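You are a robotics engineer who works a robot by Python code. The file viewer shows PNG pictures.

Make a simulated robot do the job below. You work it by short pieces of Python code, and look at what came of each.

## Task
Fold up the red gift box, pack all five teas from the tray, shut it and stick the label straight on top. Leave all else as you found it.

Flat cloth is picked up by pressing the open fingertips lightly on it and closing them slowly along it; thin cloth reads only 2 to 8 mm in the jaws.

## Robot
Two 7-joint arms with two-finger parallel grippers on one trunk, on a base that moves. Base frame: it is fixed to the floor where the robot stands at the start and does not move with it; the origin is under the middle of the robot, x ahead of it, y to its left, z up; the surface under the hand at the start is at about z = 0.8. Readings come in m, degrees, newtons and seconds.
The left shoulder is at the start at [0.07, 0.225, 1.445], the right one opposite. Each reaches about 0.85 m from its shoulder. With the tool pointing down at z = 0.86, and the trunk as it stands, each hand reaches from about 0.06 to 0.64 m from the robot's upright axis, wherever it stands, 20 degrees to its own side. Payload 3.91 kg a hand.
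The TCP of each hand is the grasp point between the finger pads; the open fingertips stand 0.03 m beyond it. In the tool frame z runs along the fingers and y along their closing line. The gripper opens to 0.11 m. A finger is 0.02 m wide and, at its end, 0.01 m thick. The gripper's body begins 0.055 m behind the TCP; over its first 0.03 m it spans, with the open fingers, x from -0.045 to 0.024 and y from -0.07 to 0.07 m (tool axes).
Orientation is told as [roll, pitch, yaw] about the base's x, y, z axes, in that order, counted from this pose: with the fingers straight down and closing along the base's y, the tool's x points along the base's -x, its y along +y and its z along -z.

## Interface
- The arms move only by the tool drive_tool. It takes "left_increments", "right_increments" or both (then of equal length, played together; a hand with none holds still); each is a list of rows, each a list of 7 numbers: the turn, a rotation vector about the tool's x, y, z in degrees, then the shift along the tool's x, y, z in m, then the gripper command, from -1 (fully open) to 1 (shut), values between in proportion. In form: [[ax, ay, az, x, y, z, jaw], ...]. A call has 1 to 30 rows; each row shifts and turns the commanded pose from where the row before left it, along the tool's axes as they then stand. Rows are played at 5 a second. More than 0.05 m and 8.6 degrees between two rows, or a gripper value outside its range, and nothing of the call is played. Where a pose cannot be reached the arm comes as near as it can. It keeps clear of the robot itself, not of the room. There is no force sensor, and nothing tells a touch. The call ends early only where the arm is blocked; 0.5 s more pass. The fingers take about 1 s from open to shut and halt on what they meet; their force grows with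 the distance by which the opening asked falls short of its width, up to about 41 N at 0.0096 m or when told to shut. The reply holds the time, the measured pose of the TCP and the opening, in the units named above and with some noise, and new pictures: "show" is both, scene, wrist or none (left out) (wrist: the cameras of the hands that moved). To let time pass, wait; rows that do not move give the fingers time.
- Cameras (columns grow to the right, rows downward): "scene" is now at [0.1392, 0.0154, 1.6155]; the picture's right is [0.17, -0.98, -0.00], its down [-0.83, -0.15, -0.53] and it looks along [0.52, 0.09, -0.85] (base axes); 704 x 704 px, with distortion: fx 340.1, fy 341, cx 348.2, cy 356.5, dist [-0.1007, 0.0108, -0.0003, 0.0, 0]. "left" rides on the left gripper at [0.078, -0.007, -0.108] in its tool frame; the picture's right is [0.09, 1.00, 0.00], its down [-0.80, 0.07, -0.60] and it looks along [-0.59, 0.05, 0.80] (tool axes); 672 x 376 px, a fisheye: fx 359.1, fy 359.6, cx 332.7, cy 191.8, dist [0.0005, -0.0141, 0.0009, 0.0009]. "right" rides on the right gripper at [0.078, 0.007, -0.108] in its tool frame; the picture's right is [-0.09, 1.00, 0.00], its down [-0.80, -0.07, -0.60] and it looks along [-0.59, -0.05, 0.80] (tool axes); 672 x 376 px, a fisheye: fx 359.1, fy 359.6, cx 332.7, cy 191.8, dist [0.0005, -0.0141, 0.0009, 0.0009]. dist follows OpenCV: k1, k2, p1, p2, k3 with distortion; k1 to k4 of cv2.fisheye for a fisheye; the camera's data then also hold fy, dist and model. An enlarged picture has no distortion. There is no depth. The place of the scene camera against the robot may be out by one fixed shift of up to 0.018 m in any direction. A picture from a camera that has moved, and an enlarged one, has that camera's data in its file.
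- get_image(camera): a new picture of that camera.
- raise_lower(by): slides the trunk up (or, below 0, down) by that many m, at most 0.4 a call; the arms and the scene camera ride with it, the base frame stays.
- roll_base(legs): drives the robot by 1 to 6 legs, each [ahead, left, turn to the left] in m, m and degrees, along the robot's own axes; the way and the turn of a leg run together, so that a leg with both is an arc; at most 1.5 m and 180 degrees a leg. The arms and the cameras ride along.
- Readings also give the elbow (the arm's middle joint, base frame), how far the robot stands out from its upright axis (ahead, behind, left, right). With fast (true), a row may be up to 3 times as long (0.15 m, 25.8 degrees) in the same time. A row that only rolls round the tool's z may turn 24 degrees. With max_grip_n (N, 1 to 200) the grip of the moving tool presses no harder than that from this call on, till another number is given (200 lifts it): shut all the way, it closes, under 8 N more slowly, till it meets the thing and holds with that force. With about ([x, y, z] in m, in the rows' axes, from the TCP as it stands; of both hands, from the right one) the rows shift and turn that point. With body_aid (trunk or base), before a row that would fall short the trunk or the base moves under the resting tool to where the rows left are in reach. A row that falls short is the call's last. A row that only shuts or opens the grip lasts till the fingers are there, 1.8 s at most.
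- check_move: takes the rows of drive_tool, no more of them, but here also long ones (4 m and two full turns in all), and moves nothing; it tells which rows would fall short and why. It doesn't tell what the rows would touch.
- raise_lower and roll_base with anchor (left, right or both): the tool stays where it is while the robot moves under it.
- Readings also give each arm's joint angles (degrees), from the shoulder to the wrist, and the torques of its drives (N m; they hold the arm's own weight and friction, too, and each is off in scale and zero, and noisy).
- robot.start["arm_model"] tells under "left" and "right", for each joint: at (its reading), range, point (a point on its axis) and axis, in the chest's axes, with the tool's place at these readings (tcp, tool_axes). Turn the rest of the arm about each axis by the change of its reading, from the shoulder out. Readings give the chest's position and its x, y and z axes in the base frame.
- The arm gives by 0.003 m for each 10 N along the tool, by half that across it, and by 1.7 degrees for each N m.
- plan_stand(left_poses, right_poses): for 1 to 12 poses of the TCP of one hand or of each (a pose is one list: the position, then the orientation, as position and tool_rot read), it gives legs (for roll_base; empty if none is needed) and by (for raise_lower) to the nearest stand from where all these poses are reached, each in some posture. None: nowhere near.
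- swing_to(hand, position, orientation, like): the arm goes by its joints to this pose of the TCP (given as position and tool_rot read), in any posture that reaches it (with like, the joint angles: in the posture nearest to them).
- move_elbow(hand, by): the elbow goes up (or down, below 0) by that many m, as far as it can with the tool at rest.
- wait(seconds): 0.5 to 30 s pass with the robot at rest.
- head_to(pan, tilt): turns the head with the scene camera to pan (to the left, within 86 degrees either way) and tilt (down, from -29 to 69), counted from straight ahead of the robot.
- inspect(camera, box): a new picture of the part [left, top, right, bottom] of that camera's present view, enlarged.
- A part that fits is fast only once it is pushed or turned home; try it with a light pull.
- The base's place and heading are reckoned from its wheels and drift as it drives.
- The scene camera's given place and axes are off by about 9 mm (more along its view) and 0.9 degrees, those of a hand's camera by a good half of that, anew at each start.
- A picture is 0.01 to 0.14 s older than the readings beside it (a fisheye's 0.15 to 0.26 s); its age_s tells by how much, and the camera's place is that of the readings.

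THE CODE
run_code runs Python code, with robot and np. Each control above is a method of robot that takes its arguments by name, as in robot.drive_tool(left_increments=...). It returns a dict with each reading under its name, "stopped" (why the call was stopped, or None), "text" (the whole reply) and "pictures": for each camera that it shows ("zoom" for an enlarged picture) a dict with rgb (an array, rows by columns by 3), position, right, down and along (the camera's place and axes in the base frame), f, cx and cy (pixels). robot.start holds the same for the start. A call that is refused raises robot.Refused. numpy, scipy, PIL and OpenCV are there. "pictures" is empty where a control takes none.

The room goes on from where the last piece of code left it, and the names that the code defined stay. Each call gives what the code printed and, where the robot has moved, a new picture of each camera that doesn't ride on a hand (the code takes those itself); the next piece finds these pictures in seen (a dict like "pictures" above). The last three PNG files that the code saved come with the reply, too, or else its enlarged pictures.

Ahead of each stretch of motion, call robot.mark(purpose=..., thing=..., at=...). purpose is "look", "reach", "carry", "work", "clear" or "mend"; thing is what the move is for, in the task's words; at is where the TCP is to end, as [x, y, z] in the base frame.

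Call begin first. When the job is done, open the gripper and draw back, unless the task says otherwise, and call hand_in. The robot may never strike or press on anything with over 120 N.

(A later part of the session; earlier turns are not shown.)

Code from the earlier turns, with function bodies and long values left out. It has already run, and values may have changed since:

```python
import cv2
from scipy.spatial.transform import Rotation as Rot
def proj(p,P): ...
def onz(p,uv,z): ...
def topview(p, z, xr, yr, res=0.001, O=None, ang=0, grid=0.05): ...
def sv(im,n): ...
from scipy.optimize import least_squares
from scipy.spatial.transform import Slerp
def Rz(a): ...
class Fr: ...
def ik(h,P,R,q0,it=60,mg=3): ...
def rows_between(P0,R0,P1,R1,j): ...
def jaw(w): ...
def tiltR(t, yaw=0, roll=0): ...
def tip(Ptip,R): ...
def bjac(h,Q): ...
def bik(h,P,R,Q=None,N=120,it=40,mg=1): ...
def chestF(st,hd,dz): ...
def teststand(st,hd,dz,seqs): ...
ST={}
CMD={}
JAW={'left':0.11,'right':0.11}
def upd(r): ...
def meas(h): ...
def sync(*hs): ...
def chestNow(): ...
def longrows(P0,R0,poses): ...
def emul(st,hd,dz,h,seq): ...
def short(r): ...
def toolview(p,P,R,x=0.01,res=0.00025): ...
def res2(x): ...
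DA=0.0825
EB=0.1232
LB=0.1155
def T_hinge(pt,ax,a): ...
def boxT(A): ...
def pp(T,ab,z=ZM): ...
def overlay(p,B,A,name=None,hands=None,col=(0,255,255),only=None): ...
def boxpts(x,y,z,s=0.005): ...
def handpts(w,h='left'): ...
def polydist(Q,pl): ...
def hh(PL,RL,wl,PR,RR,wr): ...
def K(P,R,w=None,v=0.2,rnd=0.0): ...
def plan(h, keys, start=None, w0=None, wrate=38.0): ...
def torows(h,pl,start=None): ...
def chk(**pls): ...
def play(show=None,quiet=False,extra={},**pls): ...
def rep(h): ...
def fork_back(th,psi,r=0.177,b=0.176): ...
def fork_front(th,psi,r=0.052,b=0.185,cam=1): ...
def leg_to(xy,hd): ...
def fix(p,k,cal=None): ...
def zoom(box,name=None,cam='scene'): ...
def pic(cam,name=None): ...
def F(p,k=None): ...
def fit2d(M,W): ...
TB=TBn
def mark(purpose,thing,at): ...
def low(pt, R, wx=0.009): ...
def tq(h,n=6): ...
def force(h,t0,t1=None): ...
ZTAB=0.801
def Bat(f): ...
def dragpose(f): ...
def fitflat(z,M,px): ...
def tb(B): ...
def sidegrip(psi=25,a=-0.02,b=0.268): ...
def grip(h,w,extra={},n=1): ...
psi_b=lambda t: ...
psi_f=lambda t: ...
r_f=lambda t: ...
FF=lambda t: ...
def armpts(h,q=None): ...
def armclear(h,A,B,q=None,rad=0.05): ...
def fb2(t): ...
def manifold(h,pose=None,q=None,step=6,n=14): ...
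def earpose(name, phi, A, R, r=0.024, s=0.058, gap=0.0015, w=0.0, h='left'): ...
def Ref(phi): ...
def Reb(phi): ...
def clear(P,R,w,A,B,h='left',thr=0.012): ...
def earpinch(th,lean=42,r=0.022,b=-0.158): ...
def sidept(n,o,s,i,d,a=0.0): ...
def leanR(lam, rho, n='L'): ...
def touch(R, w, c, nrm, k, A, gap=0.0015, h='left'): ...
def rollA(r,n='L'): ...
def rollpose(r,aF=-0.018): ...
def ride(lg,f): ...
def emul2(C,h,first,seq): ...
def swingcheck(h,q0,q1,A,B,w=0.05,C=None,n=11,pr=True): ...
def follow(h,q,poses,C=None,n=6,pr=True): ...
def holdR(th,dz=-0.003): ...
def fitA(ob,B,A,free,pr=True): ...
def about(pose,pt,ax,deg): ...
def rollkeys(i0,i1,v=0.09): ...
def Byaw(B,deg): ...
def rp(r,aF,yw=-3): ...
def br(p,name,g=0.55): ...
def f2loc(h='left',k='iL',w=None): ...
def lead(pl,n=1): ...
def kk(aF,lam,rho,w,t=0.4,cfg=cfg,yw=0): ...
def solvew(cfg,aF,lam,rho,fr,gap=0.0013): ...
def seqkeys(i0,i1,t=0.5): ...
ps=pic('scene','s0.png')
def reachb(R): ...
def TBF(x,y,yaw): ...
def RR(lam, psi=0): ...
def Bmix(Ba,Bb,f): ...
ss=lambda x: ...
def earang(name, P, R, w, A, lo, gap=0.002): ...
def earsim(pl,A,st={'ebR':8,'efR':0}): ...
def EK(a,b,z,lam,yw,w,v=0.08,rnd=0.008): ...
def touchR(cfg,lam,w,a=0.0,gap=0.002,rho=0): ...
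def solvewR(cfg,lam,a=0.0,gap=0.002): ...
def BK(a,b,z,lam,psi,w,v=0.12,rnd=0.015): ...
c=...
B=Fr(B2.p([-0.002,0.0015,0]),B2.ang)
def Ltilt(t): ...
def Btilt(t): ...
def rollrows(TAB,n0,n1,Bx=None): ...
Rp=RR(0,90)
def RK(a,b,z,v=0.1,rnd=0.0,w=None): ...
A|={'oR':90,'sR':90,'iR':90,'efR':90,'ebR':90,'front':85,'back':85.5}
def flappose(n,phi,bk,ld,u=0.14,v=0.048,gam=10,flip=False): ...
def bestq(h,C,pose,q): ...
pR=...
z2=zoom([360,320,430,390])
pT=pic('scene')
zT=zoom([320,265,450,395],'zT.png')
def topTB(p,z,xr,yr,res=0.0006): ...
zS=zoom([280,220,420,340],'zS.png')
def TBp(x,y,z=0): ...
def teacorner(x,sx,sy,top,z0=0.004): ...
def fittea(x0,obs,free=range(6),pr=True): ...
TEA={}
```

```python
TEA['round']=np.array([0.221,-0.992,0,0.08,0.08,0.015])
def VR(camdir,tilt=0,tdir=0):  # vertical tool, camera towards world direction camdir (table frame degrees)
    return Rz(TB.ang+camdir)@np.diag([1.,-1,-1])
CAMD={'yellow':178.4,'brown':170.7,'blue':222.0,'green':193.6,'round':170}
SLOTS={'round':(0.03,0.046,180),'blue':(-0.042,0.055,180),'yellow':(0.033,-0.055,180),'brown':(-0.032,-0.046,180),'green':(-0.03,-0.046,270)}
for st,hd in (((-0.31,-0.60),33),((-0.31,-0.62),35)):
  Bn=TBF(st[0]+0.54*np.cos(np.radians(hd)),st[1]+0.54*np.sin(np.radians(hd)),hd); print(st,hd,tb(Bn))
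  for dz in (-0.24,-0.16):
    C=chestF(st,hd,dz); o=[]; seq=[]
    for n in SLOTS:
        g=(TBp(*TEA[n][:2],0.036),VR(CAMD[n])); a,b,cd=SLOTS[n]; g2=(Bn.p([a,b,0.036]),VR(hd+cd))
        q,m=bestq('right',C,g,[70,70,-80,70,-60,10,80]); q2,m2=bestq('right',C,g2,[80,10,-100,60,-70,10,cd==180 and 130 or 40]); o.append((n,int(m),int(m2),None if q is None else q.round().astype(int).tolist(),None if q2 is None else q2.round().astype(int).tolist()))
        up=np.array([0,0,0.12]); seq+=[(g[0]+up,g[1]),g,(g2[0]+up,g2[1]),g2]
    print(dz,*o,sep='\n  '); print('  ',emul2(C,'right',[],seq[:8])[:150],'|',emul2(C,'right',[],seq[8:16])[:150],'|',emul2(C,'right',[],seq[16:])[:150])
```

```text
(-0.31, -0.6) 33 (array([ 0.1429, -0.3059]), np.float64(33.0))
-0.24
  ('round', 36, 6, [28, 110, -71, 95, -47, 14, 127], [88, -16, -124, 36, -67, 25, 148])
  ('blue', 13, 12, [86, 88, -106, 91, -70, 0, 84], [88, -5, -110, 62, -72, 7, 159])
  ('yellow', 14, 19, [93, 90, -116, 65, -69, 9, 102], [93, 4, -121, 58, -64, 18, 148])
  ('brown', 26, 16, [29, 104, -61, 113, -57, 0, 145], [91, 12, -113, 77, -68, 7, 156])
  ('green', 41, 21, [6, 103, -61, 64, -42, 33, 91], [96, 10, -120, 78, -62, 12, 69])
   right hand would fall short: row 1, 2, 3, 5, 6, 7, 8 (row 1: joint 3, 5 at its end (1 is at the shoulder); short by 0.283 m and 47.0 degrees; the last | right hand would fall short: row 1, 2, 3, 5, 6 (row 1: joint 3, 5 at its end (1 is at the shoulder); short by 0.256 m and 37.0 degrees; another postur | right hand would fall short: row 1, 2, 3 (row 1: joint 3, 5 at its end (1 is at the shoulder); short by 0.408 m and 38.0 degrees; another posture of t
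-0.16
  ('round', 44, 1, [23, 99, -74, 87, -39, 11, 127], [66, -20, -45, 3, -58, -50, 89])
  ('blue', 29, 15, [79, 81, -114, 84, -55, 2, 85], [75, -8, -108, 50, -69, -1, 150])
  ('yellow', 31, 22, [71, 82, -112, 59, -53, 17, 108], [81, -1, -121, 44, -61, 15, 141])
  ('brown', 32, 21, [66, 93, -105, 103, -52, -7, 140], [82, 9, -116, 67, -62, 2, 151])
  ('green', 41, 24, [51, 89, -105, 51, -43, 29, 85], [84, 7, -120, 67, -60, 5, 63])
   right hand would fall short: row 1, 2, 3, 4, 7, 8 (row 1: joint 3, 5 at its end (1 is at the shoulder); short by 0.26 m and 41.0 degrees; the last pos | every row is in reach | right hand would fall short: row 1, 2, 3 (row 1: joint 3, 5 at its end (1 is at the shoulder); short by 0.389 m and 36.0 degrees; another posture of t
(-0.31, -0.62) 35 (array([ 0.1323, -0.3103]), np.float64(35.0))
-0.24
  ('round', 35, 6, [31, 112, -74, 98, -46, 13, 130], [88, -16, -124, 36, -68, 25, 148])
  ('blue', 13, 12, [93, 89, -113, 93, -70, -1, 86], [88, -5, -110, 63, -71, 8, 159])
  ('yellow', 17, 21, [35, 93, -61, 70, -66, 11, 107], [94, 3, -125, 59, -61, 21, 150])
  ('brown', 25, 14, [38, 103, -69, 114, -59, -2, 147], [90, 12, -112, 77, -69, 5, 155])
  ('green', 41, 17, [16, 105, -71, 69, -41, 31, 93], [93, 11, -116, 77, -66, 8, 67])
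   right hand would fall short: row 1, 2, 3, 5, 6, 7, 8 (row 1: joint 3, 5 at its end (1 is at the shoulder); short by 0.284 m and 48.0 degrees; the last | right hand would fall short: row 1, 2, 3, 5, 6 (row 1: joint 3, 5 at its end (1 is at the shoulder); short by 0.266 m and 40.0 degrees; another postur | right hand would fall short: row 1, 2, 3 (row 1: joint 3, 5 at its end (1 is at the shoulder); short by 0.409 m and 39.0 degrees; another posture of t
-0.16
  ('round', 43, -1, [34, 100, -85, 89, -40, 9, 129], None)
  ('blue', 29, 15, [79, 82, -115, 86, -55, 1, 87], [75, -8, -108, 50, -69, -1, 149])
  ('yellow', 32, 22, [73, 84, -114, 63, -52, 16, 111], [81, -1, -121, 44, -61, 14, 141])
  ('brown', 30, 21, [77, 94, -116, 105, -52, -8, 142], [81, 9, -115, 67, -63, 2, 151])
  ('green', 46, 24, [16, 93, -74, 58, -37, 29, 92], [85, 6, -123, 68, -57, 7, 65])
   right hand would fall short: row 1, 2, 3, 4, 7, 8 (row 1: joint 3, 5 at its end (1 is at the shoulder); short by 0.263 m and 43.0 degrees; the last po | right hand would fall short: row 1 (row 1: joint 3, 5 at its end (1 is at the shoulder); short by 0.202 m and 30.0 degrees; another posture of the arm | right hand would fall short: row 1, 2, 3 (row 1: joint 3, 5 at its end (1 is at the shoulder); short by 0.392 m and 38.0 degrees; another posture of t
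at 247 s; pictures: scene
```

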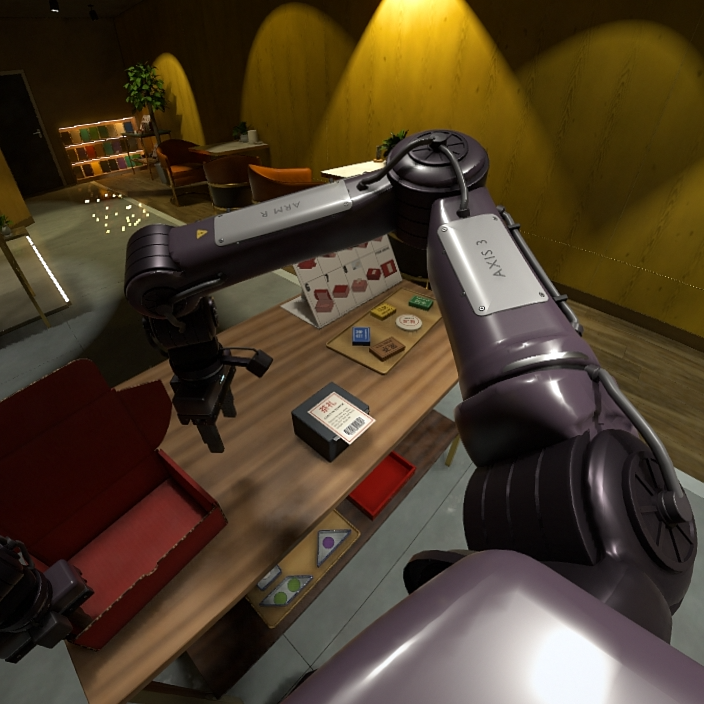

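```python
def shoulder(C,h='right'): return C.p([0.07,-0.225 if h=='right' else 0.225,0])
def arc(g0,g1,C,n=8,h='right'):
    S=shoulder(C,h); d0=(g0[0]-S)[:2]; d1=(g1[0]-S)[:2]; a0=np.arctan2(*d0[::-1]); da=(np.arctan2(*d1[::-1])-a0+np.pi)%(2*np.pi)-np.pi
    R1=Rz(-np.degrees(da))@g1[1]; sl=Slerp([0,1],Rot.from_matrix(np.array([g0[1],R1]))); out=[]
    for f in np.arange(1,n+1)/n:
        r=np.linalg.norm(d0)*(1-f)+np.linalg.norm(d1)*f; a=a0+da*f
        out.append((np.array([S[0]+r*np.cos(a),S[1]+r*np.sin(a),g0[0][2]*(1-f)+g1[0][2]*f]),Rz(np.degrees(da*f))@sl([f])[0].as_matrix()))
    return out
SLOTS={'round':(0.03,-0.046,180),'yellow':(0.028,0.05,180),'blue':(-0.042,-0.055,180),'brown':(-0.032,0.044,180),'green':(-0.03,0.044,270)}
st,hd=(-0.31,-0.555),31
for dz in (-0.24,-0.17):
    C=chestF(st,hd,dz); Bn=Fr(C.p([0.525,-0.02,0])*[1,1,0]+[0,0,ZTAB],C.ang); print(tb(Bn))
    g00=C.pose(*chestNow().ipose(*CMD['right']))
    for n in SLOTS:
        up=np.array([0,0,0.11]); g=(TBp(*TEA[n][:2],0.036),VR(CAMD[n])); a,b,cd=SLOTS[n]; g2=(Bn.p([a,b,0.036]),VR(hd+cd))
        seq=arc(g00,(g[0]+up,g[1]),C,6)+[g,(g[0]+up,g[1])]+arc((g[0]+up,g[1]),(g2[0]+up,g2[1]),C,6)+[g2]
        print(dz,n,emul2(C,'right',[],seq)[:170].replace('\n',' '))
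```

```text
(array([ 0.1503, -0.3017]), np.float64(31.0))
-0.24 round right hand would fall short: row 4, 5, 6, 7, 8, 9, 10 (row 4: joint 3, 5 at its end (1 is at the shoulder); short by 0.046 m and 6.0 degrees; another posture of the arm r
-0.24 yellow right hand would fall short: row 6, 8 (row 6: joint 3, 5 at its end (1 is at the shoulder); short by 0.081 m and 9.0 degrees; another posture of the arm reaches the last 
-0.24 blue right hand would fall short: row 6, 7, 8, 13, 14, 15 (row 6: joint 3, 5 at its end (1 is at the shoulder); short by 0.064 m and 4.0 degrees; another posture of the arm re
-0.24 brown right hand would fall short: row 4, 5, 6, 7, 8, 9 (row 4: joint 3, 5 at its end (1 is at the shoulder); short by 0.021 m and 4.0 degrees; another posture of the arm reach
-0.24 green right hand would fall short: row 5, 6, 7, 8, 12, 13, 14, 15 (row 5: joint 3, 5 at its end (1 is at the shoulder); short by 0.096 m and 7.0 degrees; another posture of the
(array([ 0.1503, -0.3017]), np.float64(31.0))
-0.17 round every row is in reach
-0.17 yellow every row is in reach
-0.17 blue every row is in reach
-0.17 brown every row is in reach
-0.17 green every row is in reach
at 247 s; pictures: scene
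```

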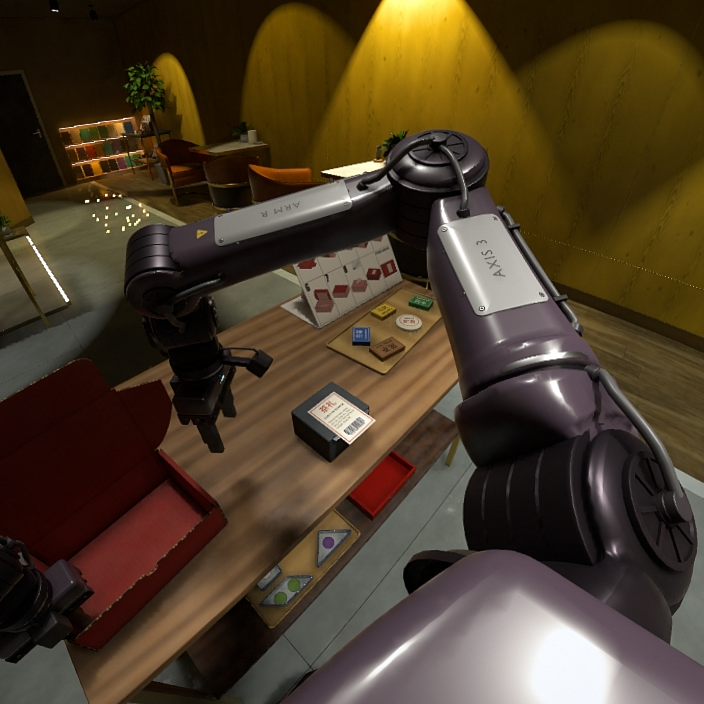

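```python
stW=TB.p([st[0],st[1],0]); lg=leg_to(stW,TB.ang+hd); print(lg)
x,y,h=ST['robot x, y, heading']
for f in np.linspace(0,1,6):
    F0,F1=ride(lg,f); cs=np.array([[-0.09,-0.13,0],[0.09,-0.13,0],[0.1,-0.185,0]])
    print(np.round(TB.inv(F1.o)[:2],3),np.round(TB.inv(F1.p(F0.inv(B.p(cs))))[:,:2],3).tolist(),np.round(TB.inv(F1.p(F0.inv(CMD['right'][0]))),3))
GLb=B.ipose(*meas('left')); F0,F1=ride(lg,1)
mark('carry','red gift box, to within reach of the tray',F1.p(F0.inv(CMD['left'][0])))
r=upd(robot.raise_lower(by=0.07)); print(r['stopped']); sync(); rep('left')
z1=zoom([0,330,260,660],'z1.png')
```

```text
[-0.07679845048489935, -0.375560096838552, 28.438522110951283]
[-0.345 -0.177] [[0.094, -0.288], [0.273, -0.266], [0.29, -0.319]] [ 0.152 -0.351  0.19 ]
[-0.353 -0.253] [[0.095, -0.32], [0.271, -0.281], [0.292, -0.332]] [ 0.159 -0.377  0.19 ]
[-0.353 -0.33 ] [[0.099, -0.352], [0.27, -0.295], [0.296, -0.344]] [ 0.168 -0.402  0.19 ]
[-0.346 -0.406] [[0.106, -0.383], [0.27, -0.31], [0.302, -0.356]] [ 0.18  -0.427  0.19 ]
[-0.332 -0.482] [[0.116, -0.414], [0.272, -0.325], [0.308, -0.367]] [ 0.194 -0.45   0.19 ]
[-0.31  -0.555] [[0.129, -0.443], [0.275, -0.339], [0.315, -0.378]] [ 0.21  -0.471  0.19 ]
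None
left err mm [0. 0. 0.] deg [0. 0. 0.] w 0.0089 q [96.9, 28.5, -116.5, 99.3, -66.9, 1.9, -15.2] tq [21.59, 0.57, 6.15, -0.14, 0.06, 0.05, 0.02] elb [-0.021  0.19   0.495]
at 249 s; pictures: scene, z1.png
```

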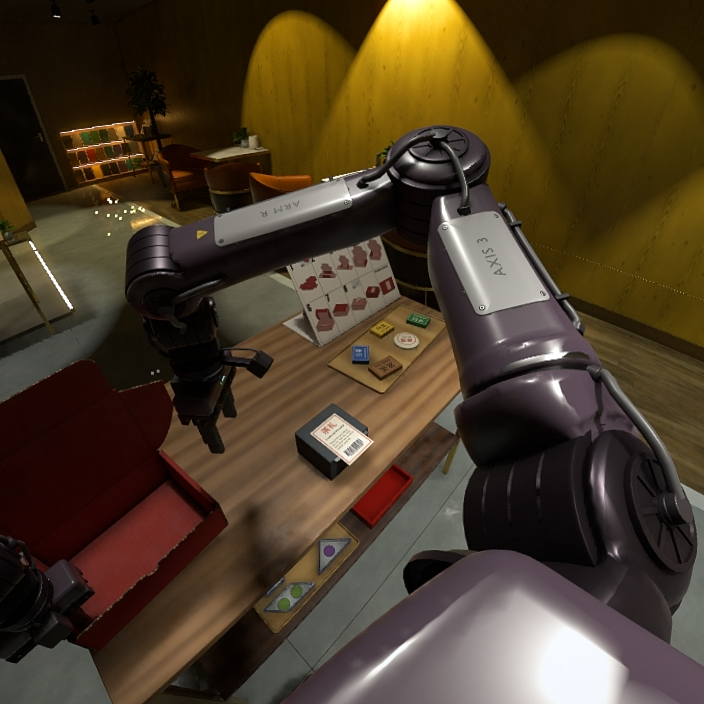

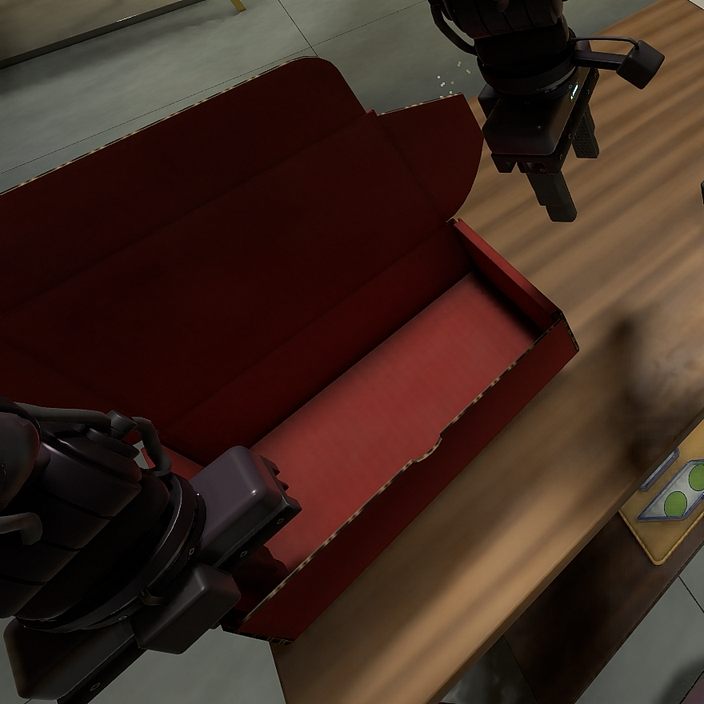

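```python
r=upd(robot.roll_base(legs=[lg])); print(r['stopped'],ST['robot x, y, heading'],TB.inv([*ST['robot x, y, heading'][:2],0])[:2].round(3),ST['robot x, y, heading'][2]-TB.ang); sync()
pT=pic('scene'); uv=proj(F(pT),[TBp(0.063,-0.498,0.073),TBp(0.174,-0.62,0.073),TBp(0.14,-0.76),TBp(0.37,-1.16)]); print(uv)
```

```text
None [0.0054, -0.0356, 9.7] [-0.321 -0.56 ] 29.361477889048718
[[259.9422 555.8328]
 [312.7725 477.172 ]
 [383.6641 488.3473]
 [475.9105 373.4785]]
at 251 s; pictures: scene
```

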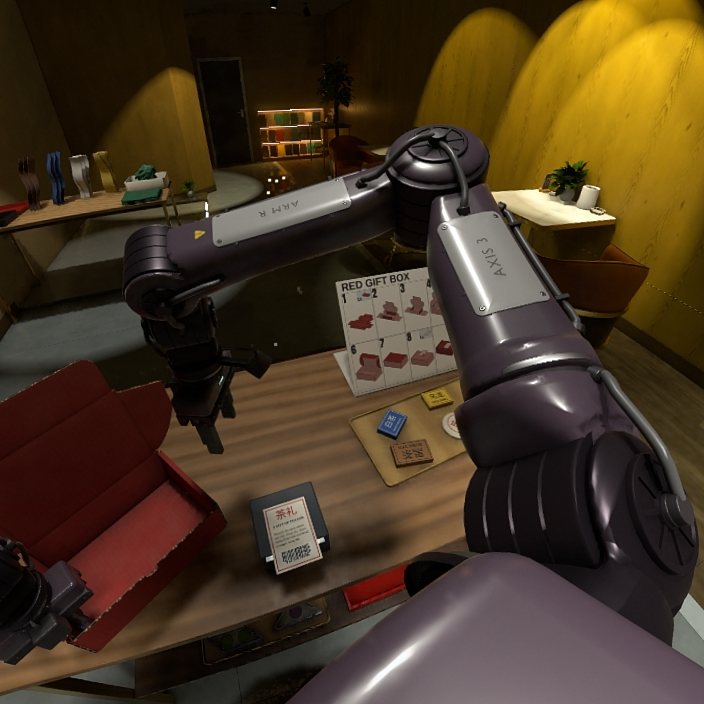

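```python
zT2=zoom([345,375,475,505],'zT2.png'); zD2=zoom([235,470,345,580],'zD2.png'); zS2=zoom([330,262,470,402],'zS2.png')
for n in ('blue','brown','yellow'): print(n,proj(F(zT2),[teacorner(TEA[n],sx,sy,1) for sx,sy in((1,1),(1,-1),(-1,-1),(-1,1))]).round().tolist())
```

```text
blue [[228.0, 172.0], [326.0, 210.0], [271.0, 317.0], [169.0, 274.0]]
brown [[276.0, 466.0], [239.0, 359.0], [425.0, 330.0], [470.0, 433.0]]
yellow [[446.0, 162.0], [400.0, 94.0], [522.0, 63.0], [572.0, 129.0]]
at 251 s; pictures: zT2.png, zD2.png, zS2.png
```

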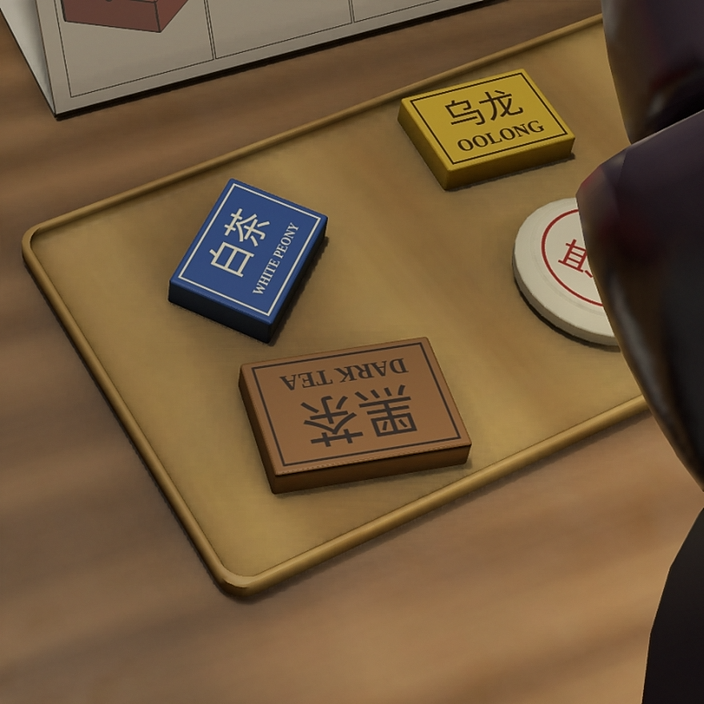

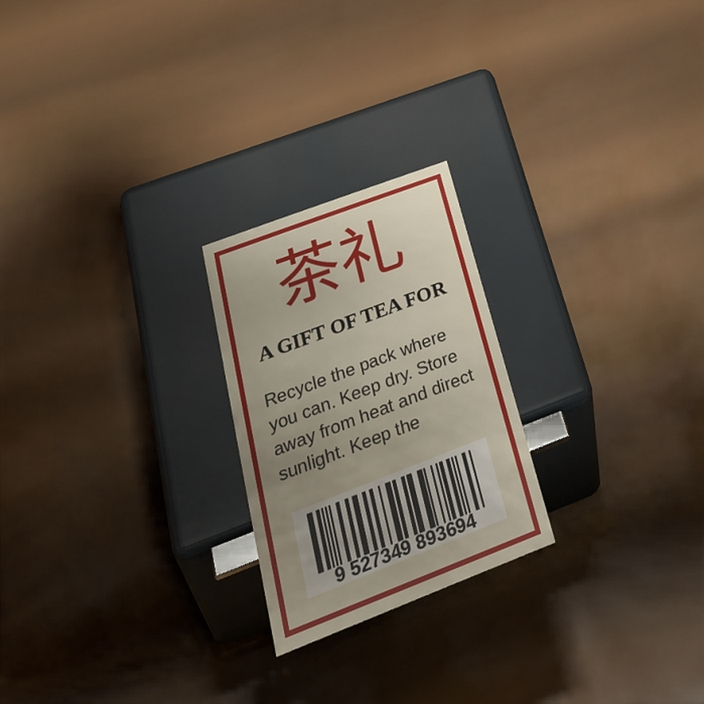

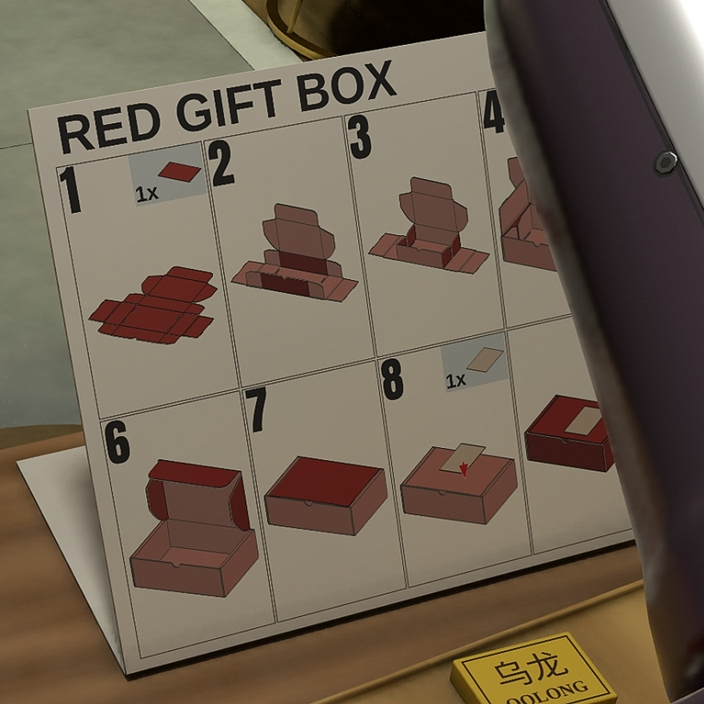

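```python
old={k:v.copy() for k,v in TEA.items()}
TEA['blue']=fittea(TEA['blue'],[(zT2,1,u) for u in((231,179),(327,216),(272,323),(170,281))],[0,1,2])
TEA['brown']=fittea(TEA['brown'],[(zT2,1,u) for u in((274,475),(240,364),(427,338),(471,442))],[0,1,2])
TEA['yellow']=fittea(TEA['yellow'],[(zT2,1,u) for u in((449,169),(401,99),(523,69),(575,137))],[0,1,2])
dd=np.mean([TEA[k]-old[k] for k in('blue','brown','yellow')],0); print(dd)
for k in('round','green'): TEA[k][:2]+=dd[:2]
C=chestNow(); hdW=ST['robot x, y, heading'][2]
Bn=Fr(Fr([*ST['robot x, y, heading'][:2],ZTAB],hdW).p([0.53,-0.006,0]),hdW); print(tb(Bn))
gl=Bn.pose(GLb[0]-[0,0,0.0005],GLb[1])
pL=plan('left',[K(gl[0]+[0,0,0.012],gl[1],v=0.08,rnd=0.006),K(*gl,v=0.03)])
mark('carry','red gift box, set it down',gl[0]); r=play(left=pL); B=Bn
def arcplan(h,g1,w1,v=0.3,lift0=None,start=None,w0=None,n=8):
    g0=start or CMD[h]; w0=JAW[h] if w0 is None else w0
    return [K(P,R,w=w0+(w1-w0)*min(1,(i+1)/(n*0.6)),v=v) for i,(P,R) in enumerate(arc(g0,g1,chestNow(),n,h))]
def teapose(n,z): return TBp(*TEA[n][:2],z),VR(CAMD[n])
RL0=leanR(0,0,'L')
kL=[K(*gl,w=0.03)|{'t':0.6},K(gl[0]+[0,0,0.085],gl[1],v=0.15,rnd=0.02),K(*B.pose(np.array([-0.03,0.25,0.17]),Rz(-35)@RL0),w=0.04,v=0.16)]
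pL=lead(plan('left',kL,w0=0.009),2); pR=plan('right',arcplan('right',teapose('round',0.135),0.105))
print(len(pL),len(pR),chk(left=pL,right=pR))
for P,R,w in pL[3::2]: print(clear(*B.ipose(P,R),w,A,B,'left',0.015))
```

```text
[  0.2809  -0.8456 -48.2405   0.069    0.0498   0.0146] [-1 -1  1  0  0  1  0  0]
[ 0.1918 -0.8512 79.8039  0.0849  0.0531  0.0132] [ 0 -2  0  1  0  0  0  0]
[ 0.3147 -0.9918 88.4566  0.0697  0.0475  0.0141] [-1  0  0  1  1  0  0 -2]
[-0.0037  0.0012 -0.3582  0.      0.      0.    ]
(array([ 0.1439, -0.3059]), np.float64(29.36))
left err mm [1.3 0.5 0.2] deg [-0.4 -0.1  0. ] w 0.0089 q [88.7, 22.8, -119.9, 87.6, -59.5, -0.3, -24.6] tq [21.46, -0.77, 5.52, 0.16, 0.07, -0.13, 0.0] elb [-0.171 -0.102  0.451]
14 11 every row is in reach
{'fing:efL': 10.7, 'fing:oL': 6.9, 'fing:sL': 6.9, 'fing:iL': 14.6}
{'fing:oL': 13.6, 'fing:sL': 13.6}
{}
{}
{}
{}
at 253 s; pictures: scene
```

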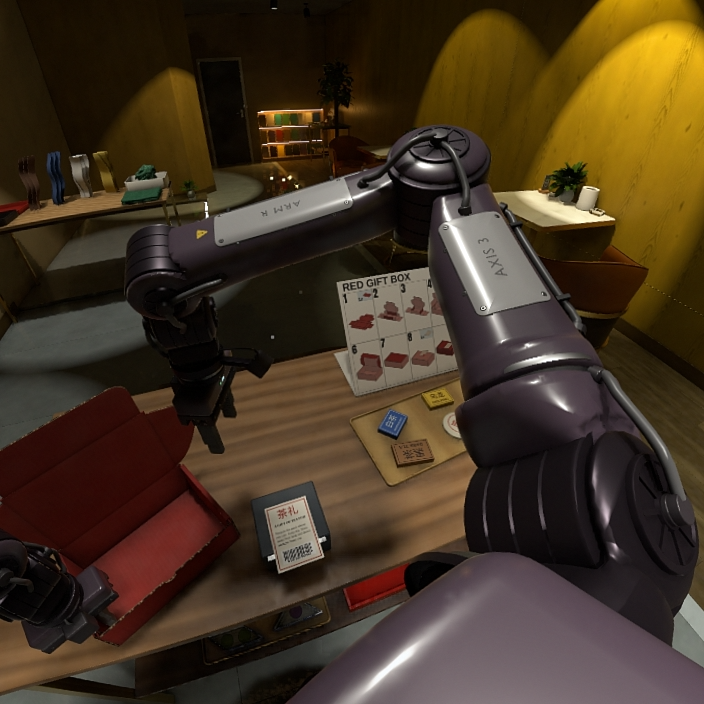

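```python
mark('reach','round pu-erh tea',teapose('round',0.038)[0])
r=play(left=pL,right=[(*CMD['right'],JAW['right'])]*2+pR,extra={'max_grip_n':18})
r=upd(robot.head_to(pan=-12,tilt=55))
pw=pic('right')
def drawtea(p,name,keys=None):
    im=(255*(p['rgb']/255.)**0.7).astype(np.uint8).copy()
    for n in keys or TEA:
        x=TEA[n]
        pts=[TBp(x[0]+0.04*np.cos(t),x[1]+0.04*np.sin(t),0.004+x[5]) for t in np.linspace(0,2*np.pi,25)] if n=='round' else [teacorner(x,sx,sy,1) for sx,sy in((1,1),(1,-1),(-1,-1),(-1,1),(1,1))]
        uv=proj(F(p),pts)
        if np.abs(uv).max()<2000: cv2.polylines(im,[np.round(uv*8).astype(np.int32)],False,(0,255,255),1,cv2.LINE_AA,3)
    sv(cv2.resize(im,None,fx=1.6,fy=1.6,interpolation=cv2.INTER_CUBIC),name)
drawtea(pw,'w.png'); ps=pic('scene'); c=proj(F(ps),B.p([0,0,0.08]))[0]; z1=zoom([c[0]-130,c[1]-150,c[0]+130,c[1]+110]); overlay(F(z1),B,A,'z1o.png')
```

```text
Traceback (most recent call last):
  File "code156", line 2, in <module>
    r=play(left=pL,right=[(*CMD['right'],JAW['right'])]*2+pR,extra={'max_grip_n':18})
  File "code20", line 100, in play
    r=upd(robot.drive_tool(**kw))
          ~~~~~~~~~~~~~~~~^^^^^^
Refused: row 10 steps farther than a row can; nothing moved
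at 253 s; pictures: scene
```

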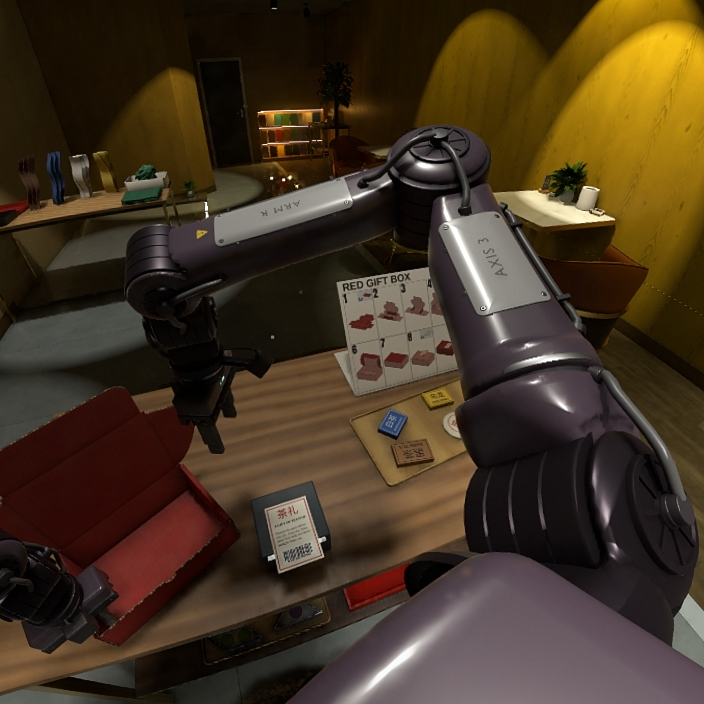

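```python
def arcplan(h,g1,w1,v=0.235,start=None,w0=None,n=8):
    g0=start or CMD[h]; w0=JAW[h] if w0 is None else w0
    return [K(P,R,w=w0+(w1-w0)*min(1,(i+1)/(n*0.6)),v=v) for i,(P,R) in enumerate(arc(g0,g1,chestNow(),n,h))]
pR=plan('right',arcplan('right',teapose('round',0.135),0.105))
r=play(left=pL,right=[(*CMD['right'],JAW['right'])]*2+pR,extra={'max_grip_n':18})
r=upd(robot.head_to(pan=-12,tilt=55))
pw=pic('right')
def drawtea(p,name,keys=None):
    im=(255*(p['rgb']/255.)**0.7).astype(np.uint8).copy()
    for n in keys or TEA:
        x=TEA[n]
        pts=[TBp(x[0]+0.04*np.cos(t),x[1]+0.04*np.sin(t),0.004+x[5]) for t in np.linspace(0,2*np.pi,25)] if n=='round' else [teacorner(x,sx,sy,1) for sx,sy in((1,1),(1,-1),(-1,-1),(-1,1),(1,1))]
        uv=proj(F(p),pts)
        if np.abs(uv).max()<2000: cv2.polylines(im,[np.round(uv*8).astype(np.int32)],False,(0,255,255),1,cv2.LINE_AA,3)
    sv(cv2.resize(im,None,fx=1.6,fy=1.6,interpolation=cv2.INTER_CUBIC),name)
drawtea(pw,'w.png'); ps=pic('scene'); c=proj(F(ps),B.p([0,0,0.08]))[0]; z1=zoom([c[0]-130,c[1]-150,c[0]+130,c[1]+110]); overlay(F(z1),B,A,'z1o.png')
```

```text
left err mm [ 1.   0.4 -0.8] deg [ 0.  -0.1 -0.2] w 0.0398 q [103.9, 45.5, -116.4, 96.9, -72.3, 7.5, 15.1] tq [20.71, -1.17, 5.69, -0.73, -0.03, 0.08, -0.06] elb [-0.275 -0.045  0.517]
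right err mm [0.8 0.3 1.9] deg [-0.1 -0.3  0.1] w 0.1052 q [88.1, 107.3, -101.7, 86.1, -76.0, 1.4, 108.4] tq [2.67, 0.3, 5.4, 0.04, 0.02, 0.02, 0.02] elb [-0.066 -1.008  0.469]
at 260 s; pictures: scene, w.png, z1o.png
```

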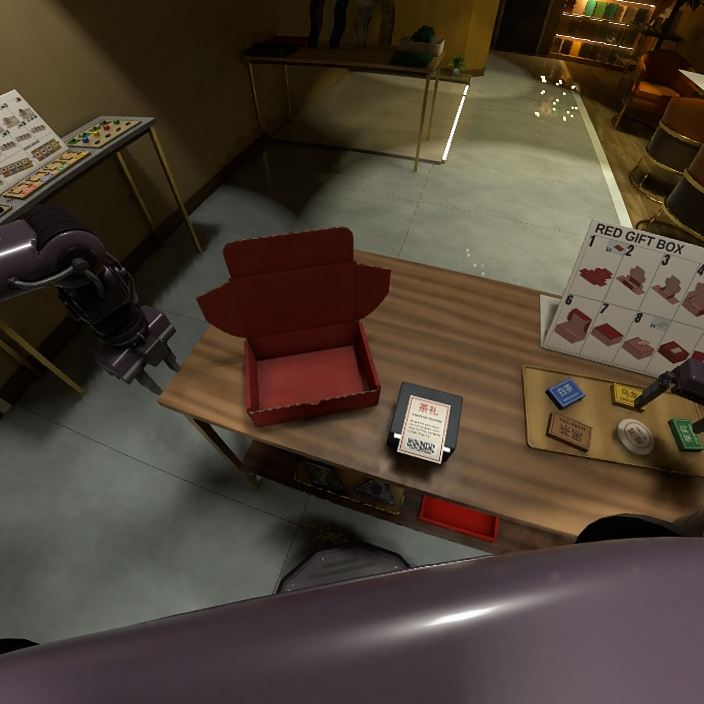

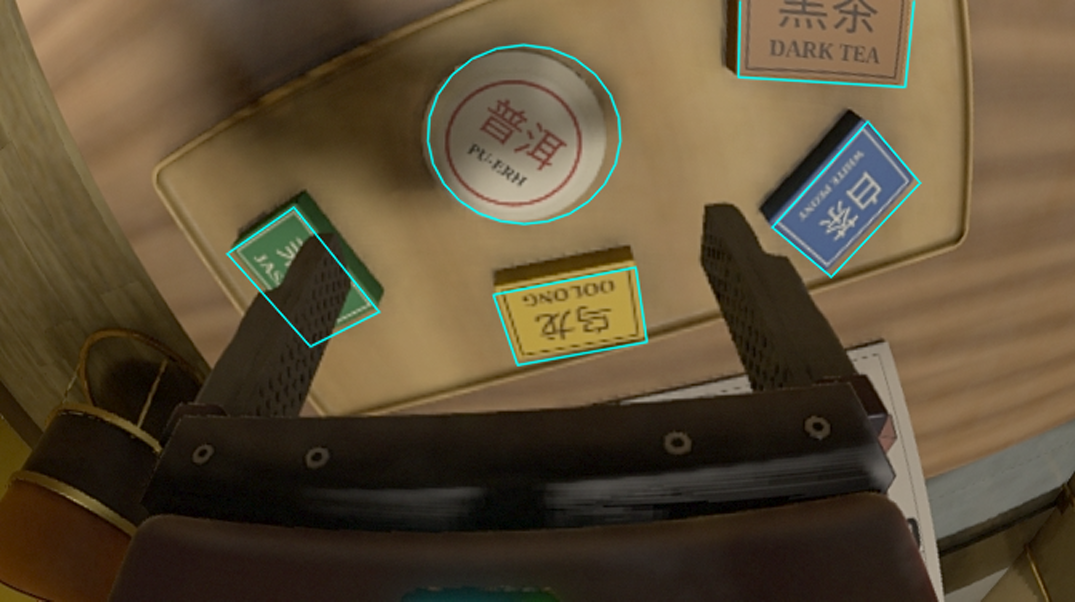

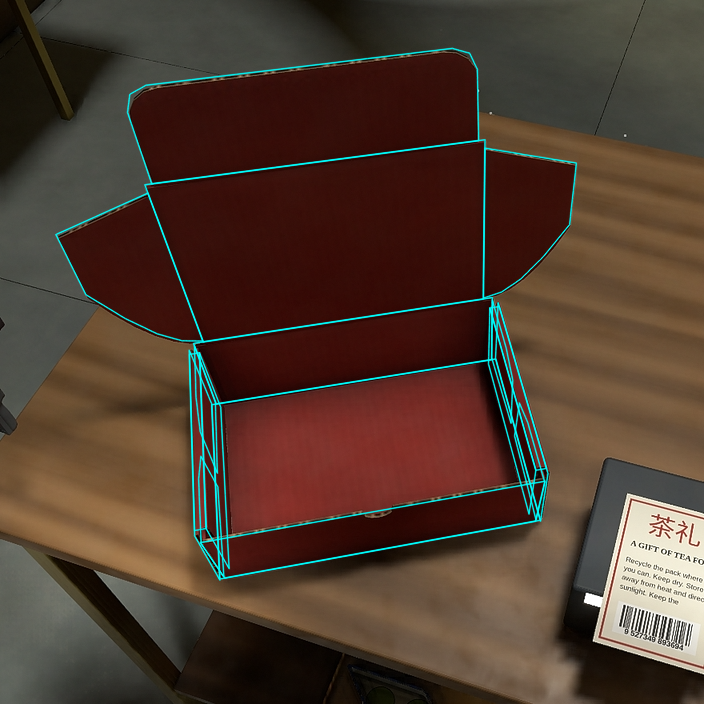

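```python
ob=[(z1,'front',(-0.16,EB),(201,545)),(z1,'front',(-0.16,-EB),(543,481)),(z1,'front',(-DA,EB),(222,578)),(z1,'front',(-DA,-EB),(538,521)),(z1,'dR',(0.289,-0.184),(576,164)),(z1,'dL',(0.289,0.184),(56,237)),(z1,'lid',(0.32,-LB),(485,142)),(z1,'lid',(0.162,-LB),(485,298))]
B,A=fitA(ob,B,A,['x','y','yaw','front','back'])
c=TB.inv(onz(F(pw),[(515.5/1.6,134/1.6)],ZTAB+0.017))[0]; c0=TB.inv(onz(F(pw),[(524/1.6,134/1.6)],ZTAB+0.017))[0]; TEA['round'][:2]+=(c-c0)[:2]; TEA['round'][3:5]=0.077; print(TEA['round'])
def slotpose(n,z):
    a,b,cd=SLOTS[n]; return B.p([a,b,z]),VR(B.ang-TB.ang+cd)
def viapose(n): return B.p([-0.015,-0.235,0.15]),VR(B.ang-TB.ang+SLOTS[n][2]-8)
def carrykeys(n,zp):
    g=teapose(n,0.125); ks=[K(*g,v=0.16,rnd=0.04)]+arcplan('right',viapose(n),JAW['right'],start=g)
    ks[-1]['rnd']=0.05
    return ks+[K(*slotpose(n,0.135),v=0.2,rnd=0.03),K(*slotpose(n,zp+0.02),v=0.15),K(*slotpose(n,zp),v=0.05)]
def minclear(pl,h='right',thr=0.015):
    o={}
    for P,R,w in pl:
        for k,v in clear(*B.ipose(P,R),w,A,B,h,thr).items(): o[k]=min(o.get(k,99),v)
    return o
pD=plan('right',[K(*teapose('round',0.06),v=0.15),K(*teapose('round',0.037),v=0.06)])
pC=plan('right',carrykeys('round',0.036),start=pD[-1][:2]); pC=[(P,R,0.083) for P,R,w in pC]
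print(len(pC),minclear(pC),chk(right=pD+pC))
```

```text
(array([ 0.1435, -0.3063]), np.float64(29.47)) z 0.8010 rp [0. 0.] {'back': 86.0, 'front': 84.5, 'efL': 90.0, 'lid': 1.6, 'ebL': 90.0, 'oL': 90.0, 'sL': 90.0, 'iL': 90.0, 'ebR': 90.0, 'efR': 90.0, 'oR': 90.0, 'sR': 90.0, 'iR': 90.0} res [-1 -1  2  1  3  0 -2  0  1  0 -1  0  0 -1 -2  0]
[ 0.2164 -0.9942  0.      0.077   0.077   0.015 ]
23 {'body:lid': 13.4, 'body:dR': 13.4, 'fing:base': 4.8, 'fing:sR': 13.7, 'fing:iR': 13.5, 'fing:table': 6.0, 'body:sR': 13.1, 'body:iR': 13.1} every row is in reach
at 260 s; pictures: scene
```

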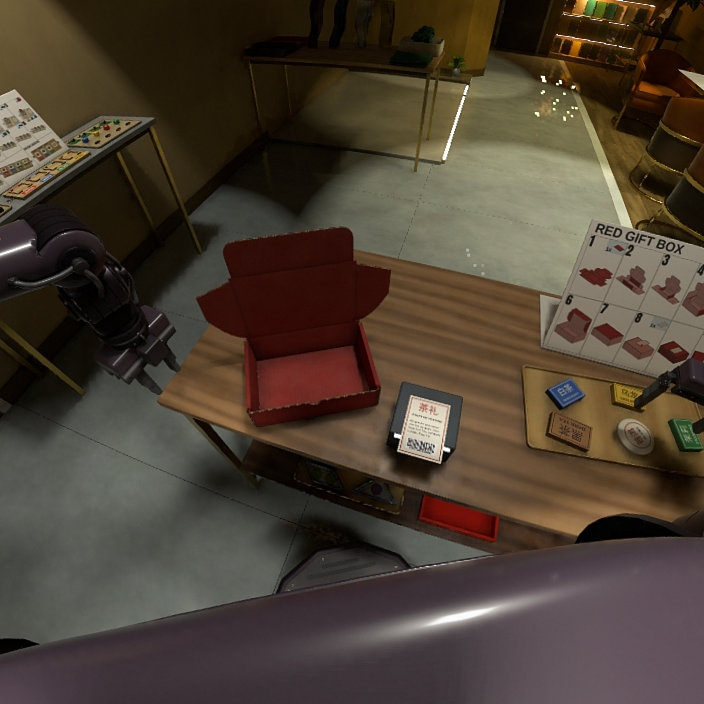

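```python
SLOTS['round']=(0.027,-0.046,180)
NAME={'round':'round pu-erh tea','yellow':'yellow oolong tea','blue':'blue white-peony tea','brown':'brown dark tea','green':'green jasmine tea'}
def pick(n,width,extra={'max_grip_n':18}):
    mark('reach',NAME[n],teapose(n,0.037)[0])
    pD=plan('right',[K(*teapose(n,0.058),v=0.15),K(*teapose(n,0.037),v=0.06)])
    r=play(right=pD,quiet=True); P,R=meas('right'); print('z',round(P[2]-ZTAB,4),'err',((P-CMD['right'][0])*1000).round(1))
    if r['stopped']: return False
    w=grip('right',width-0.008,extra); print('grip',w); return abs(w-width)<0.006
def carry(n,zp):
    mark('carry',NAME[n],slotpose(n,zp)[0]); pC=plan('right',carrykeys(n,zp)); return play(right=pC)
if pick('round',0.077):
    r=carry('round',0.036); print(B.ipose(*meas('right'))[0])
pw=pic('right'); br(pw,'w.png',0.7); z1=zoom([220,280,400,460]); br(z1,'z1.png',0.7)
```

```text
z 0.0357 err [-0.3  0.5 -1.3]
grip 0.078
right err mm [0.8 1.6 0.8] deg [ 0.1 -0.3 -0.1] w 0.0779 q [80.9, 6.9, -111.7, 57.4, -65.5, 3.9, 143.2] tq [18.53, -1.32, 4.1, -0.22, 0.02, 0.07, 0.01] elb [ 0.115 -0.589  0.416]
[ 0.028  -0.0445  0.0368]
at 269 s; pictures: scene, w.png, z1.png
```

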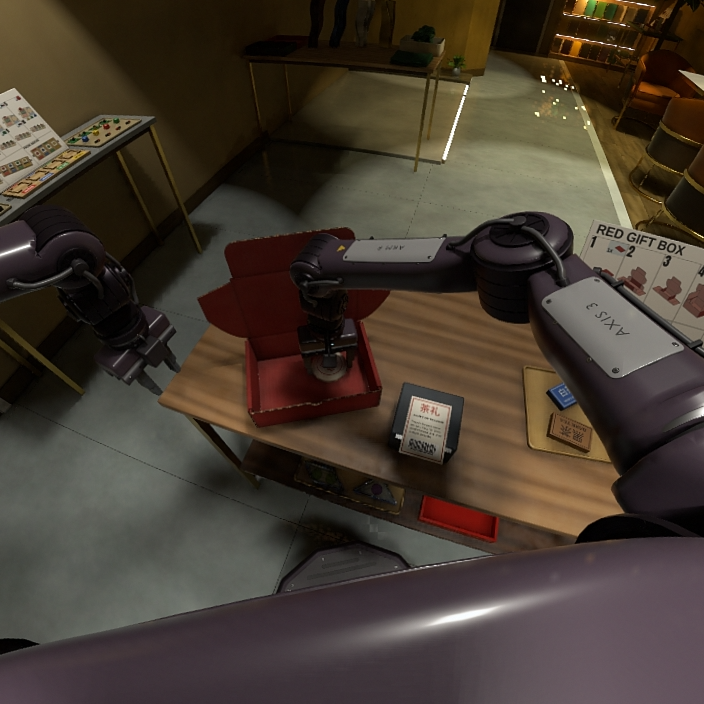

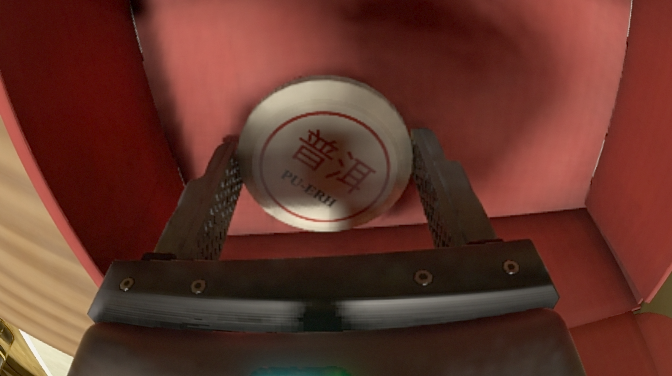

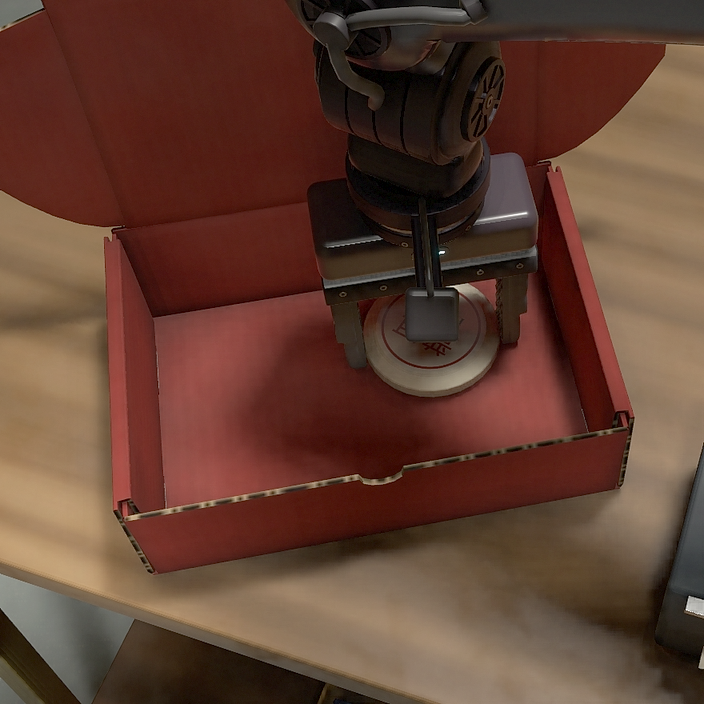

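```python
def leave_to(n0,n1,wrel,wnext,dz=0.0):
    P,R=CMD['right']; mark('clear',NAME[n0],P+[0,0,0.1])
    r=play(right=[(P+[0,0,dz],R,JAW['right'] if dz else wrel)]+[(P+[0,0,dz],R,wrel)]*2,quiet=True)
    g=viapose(n0); ks=[K(*slotpose(n0,0.135),v=0.16,rnd=0.03),K(*g,v=0.22,rnd=0.05)]+arcplan('right',teapose(n1,0.11),wnext,start=g,w0=wrel); ks[-1]['rnd']=0.03
    mark('reach',NAME[n1],teapose(n1,0.037)[0]); return ks
def fetch(n0,n1,wrel,width,dz=0.0,margin=0.024):
    ks=leave_to(n0,n1,wrel,min(0.11,width+margin),dz)+[K(*teapose(n1,0.058),v=0.15),K(*teapose(n1,0.037),v=0.06)]
    r=play(right=plan('right',ks),quiet=True); P,R=meas('right'); print('z',round(P[2]-ZTAB,4),'err',((P-CMD['right'][0])*1000).round(1),ST['right_joint angles'])
    if r['stopped']: return None
    w=grip('right',width-0.008); print('grip',w); return P[2]-ZTAB if abs(w-width)<0.005 else None
zg=fetch('round','yellow',0.088,0.0697,-0.002)
if zg:
    pC=plan('right',carrykeys('yellow',zg-0.002)); print(minclear([(P,R,0.079) for P,R,w in pC])); t=chk(right=pC); print(t)
    if t.startswith('every'): r=carry('yellow',zg-0.002); print(B.ipose(*meas('right'))[0])
pw=pic('right'); br(pw,'w.png',0.7); z1=zoom([220,280,400,460]); br(z1,'z1.png',0.7)
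```

```text
z 0.0385 err [0.8 1.7 1.5] [80.3, 77.1, -123.0, 51.9, -52.9, 22.8, 104.0]
grip 0.0688
{'fing:sL': 11.6, 'fing:iL': 11.5, 'fing:base': 5.2, 'fing:table': 6.5, 'body:oL': 15.0, 'body:sL': 13.2, 'body:iL': 13.3}
every row is in reach
right err mm [ 0.5  0.5 -0.6] deg [-0.2 -0.1 -0.2] w 0.0687 q [79.9, -13.2, -118.2, 37.7, -65.8, 13.4, 146.4] tq [17.46, -1.99, 2.61, -1.51, -0.14, 0.15, 0.02] elb [ 0.058 -0.505  0.411]
[0.0285 0.0505 0.0359]
at 284 s; pictures: scene, w.png, z1.png
```

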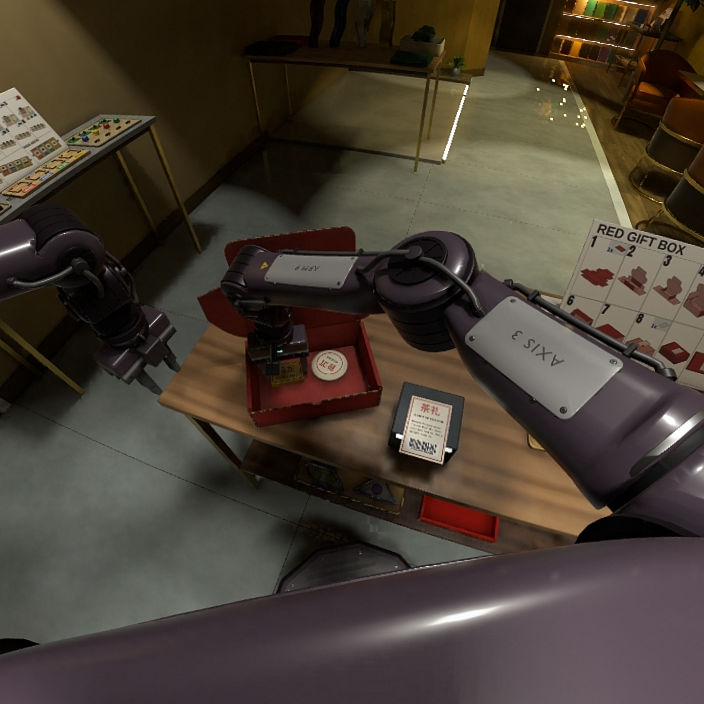

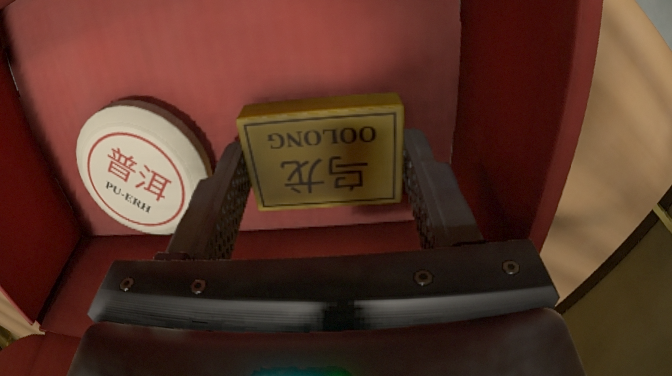

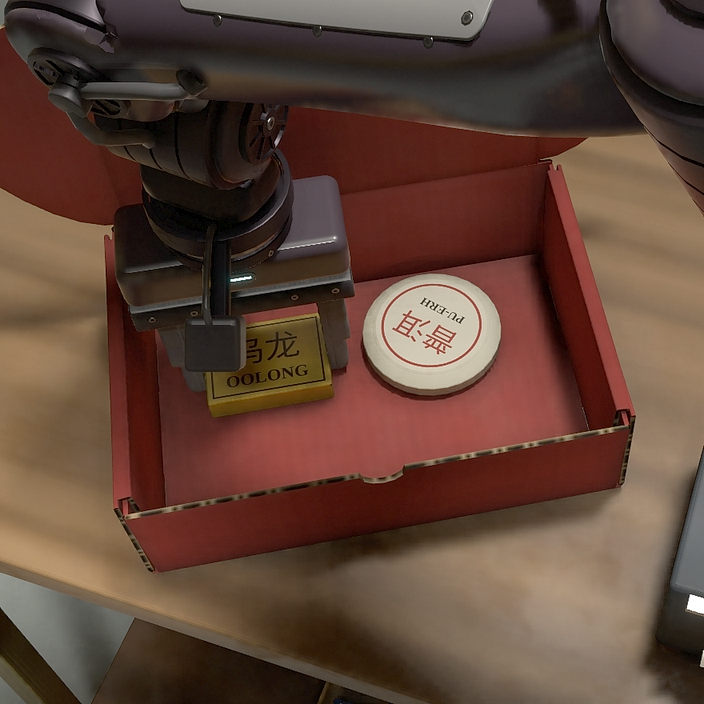

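```python
def do(n0,n1,wrel,width,up=0.0,margin=0.022,dz=0.0):
    zg=fetch(n0,n1,wrel,width,dz,margin)
    if zg:
        zp=zg-0.002+up; pC=plan('right',carrykeys(n1,zp)); print(minclear([(P,R,width+0.008) for P,R,w in pC])); t=chk(right=pC); print(t)
        if t.startswith('every'): r=carry(n1,zp); print(B.ipose(*meas('right'))[0])
    global pw,z1
    pw=pic('right'); br(pw,'w.png',0.7); z1=zoom([220,280,400,460]); br(z1,'z1.png',0.7)
CAMD['brown']=170.0; SLOTS['brown']=(-0.033,0.043,180); SLOTS['green']=(-0.03,0.043,270)
do('yellow','brown',0.079,0.0849)
```

```text
z 0.0369 err [ 0.6  1.6 -0.1] [89.4, 95.6, -122.6, 101.2, -56.8, -6.2, 133.3]
grip 0.0847
{'fing:sL': 11.7, 'fing:iL': 11.6, 'fing:base': 3.6, 'fing:table': 4.9, 'body:sL': 13.1, 'body:iL': 13.1}
every row is in reach
right err mm [0.6 2.9 1.7] deg [-0.1 -0.3  0.1] w 0.0848 q [80.4, -2.4, -112.1, 62.1, -66.3, 0.8, 156.4] tq [16.0, -0.83, 4.3, 0.23, 0.2, -0.14, 0.03] elb [ 0.091 -0.544  0.417]
[-0.0319  0.0458  0.0366]
at 297 s; pictures: scene, w.png, z1.png
```

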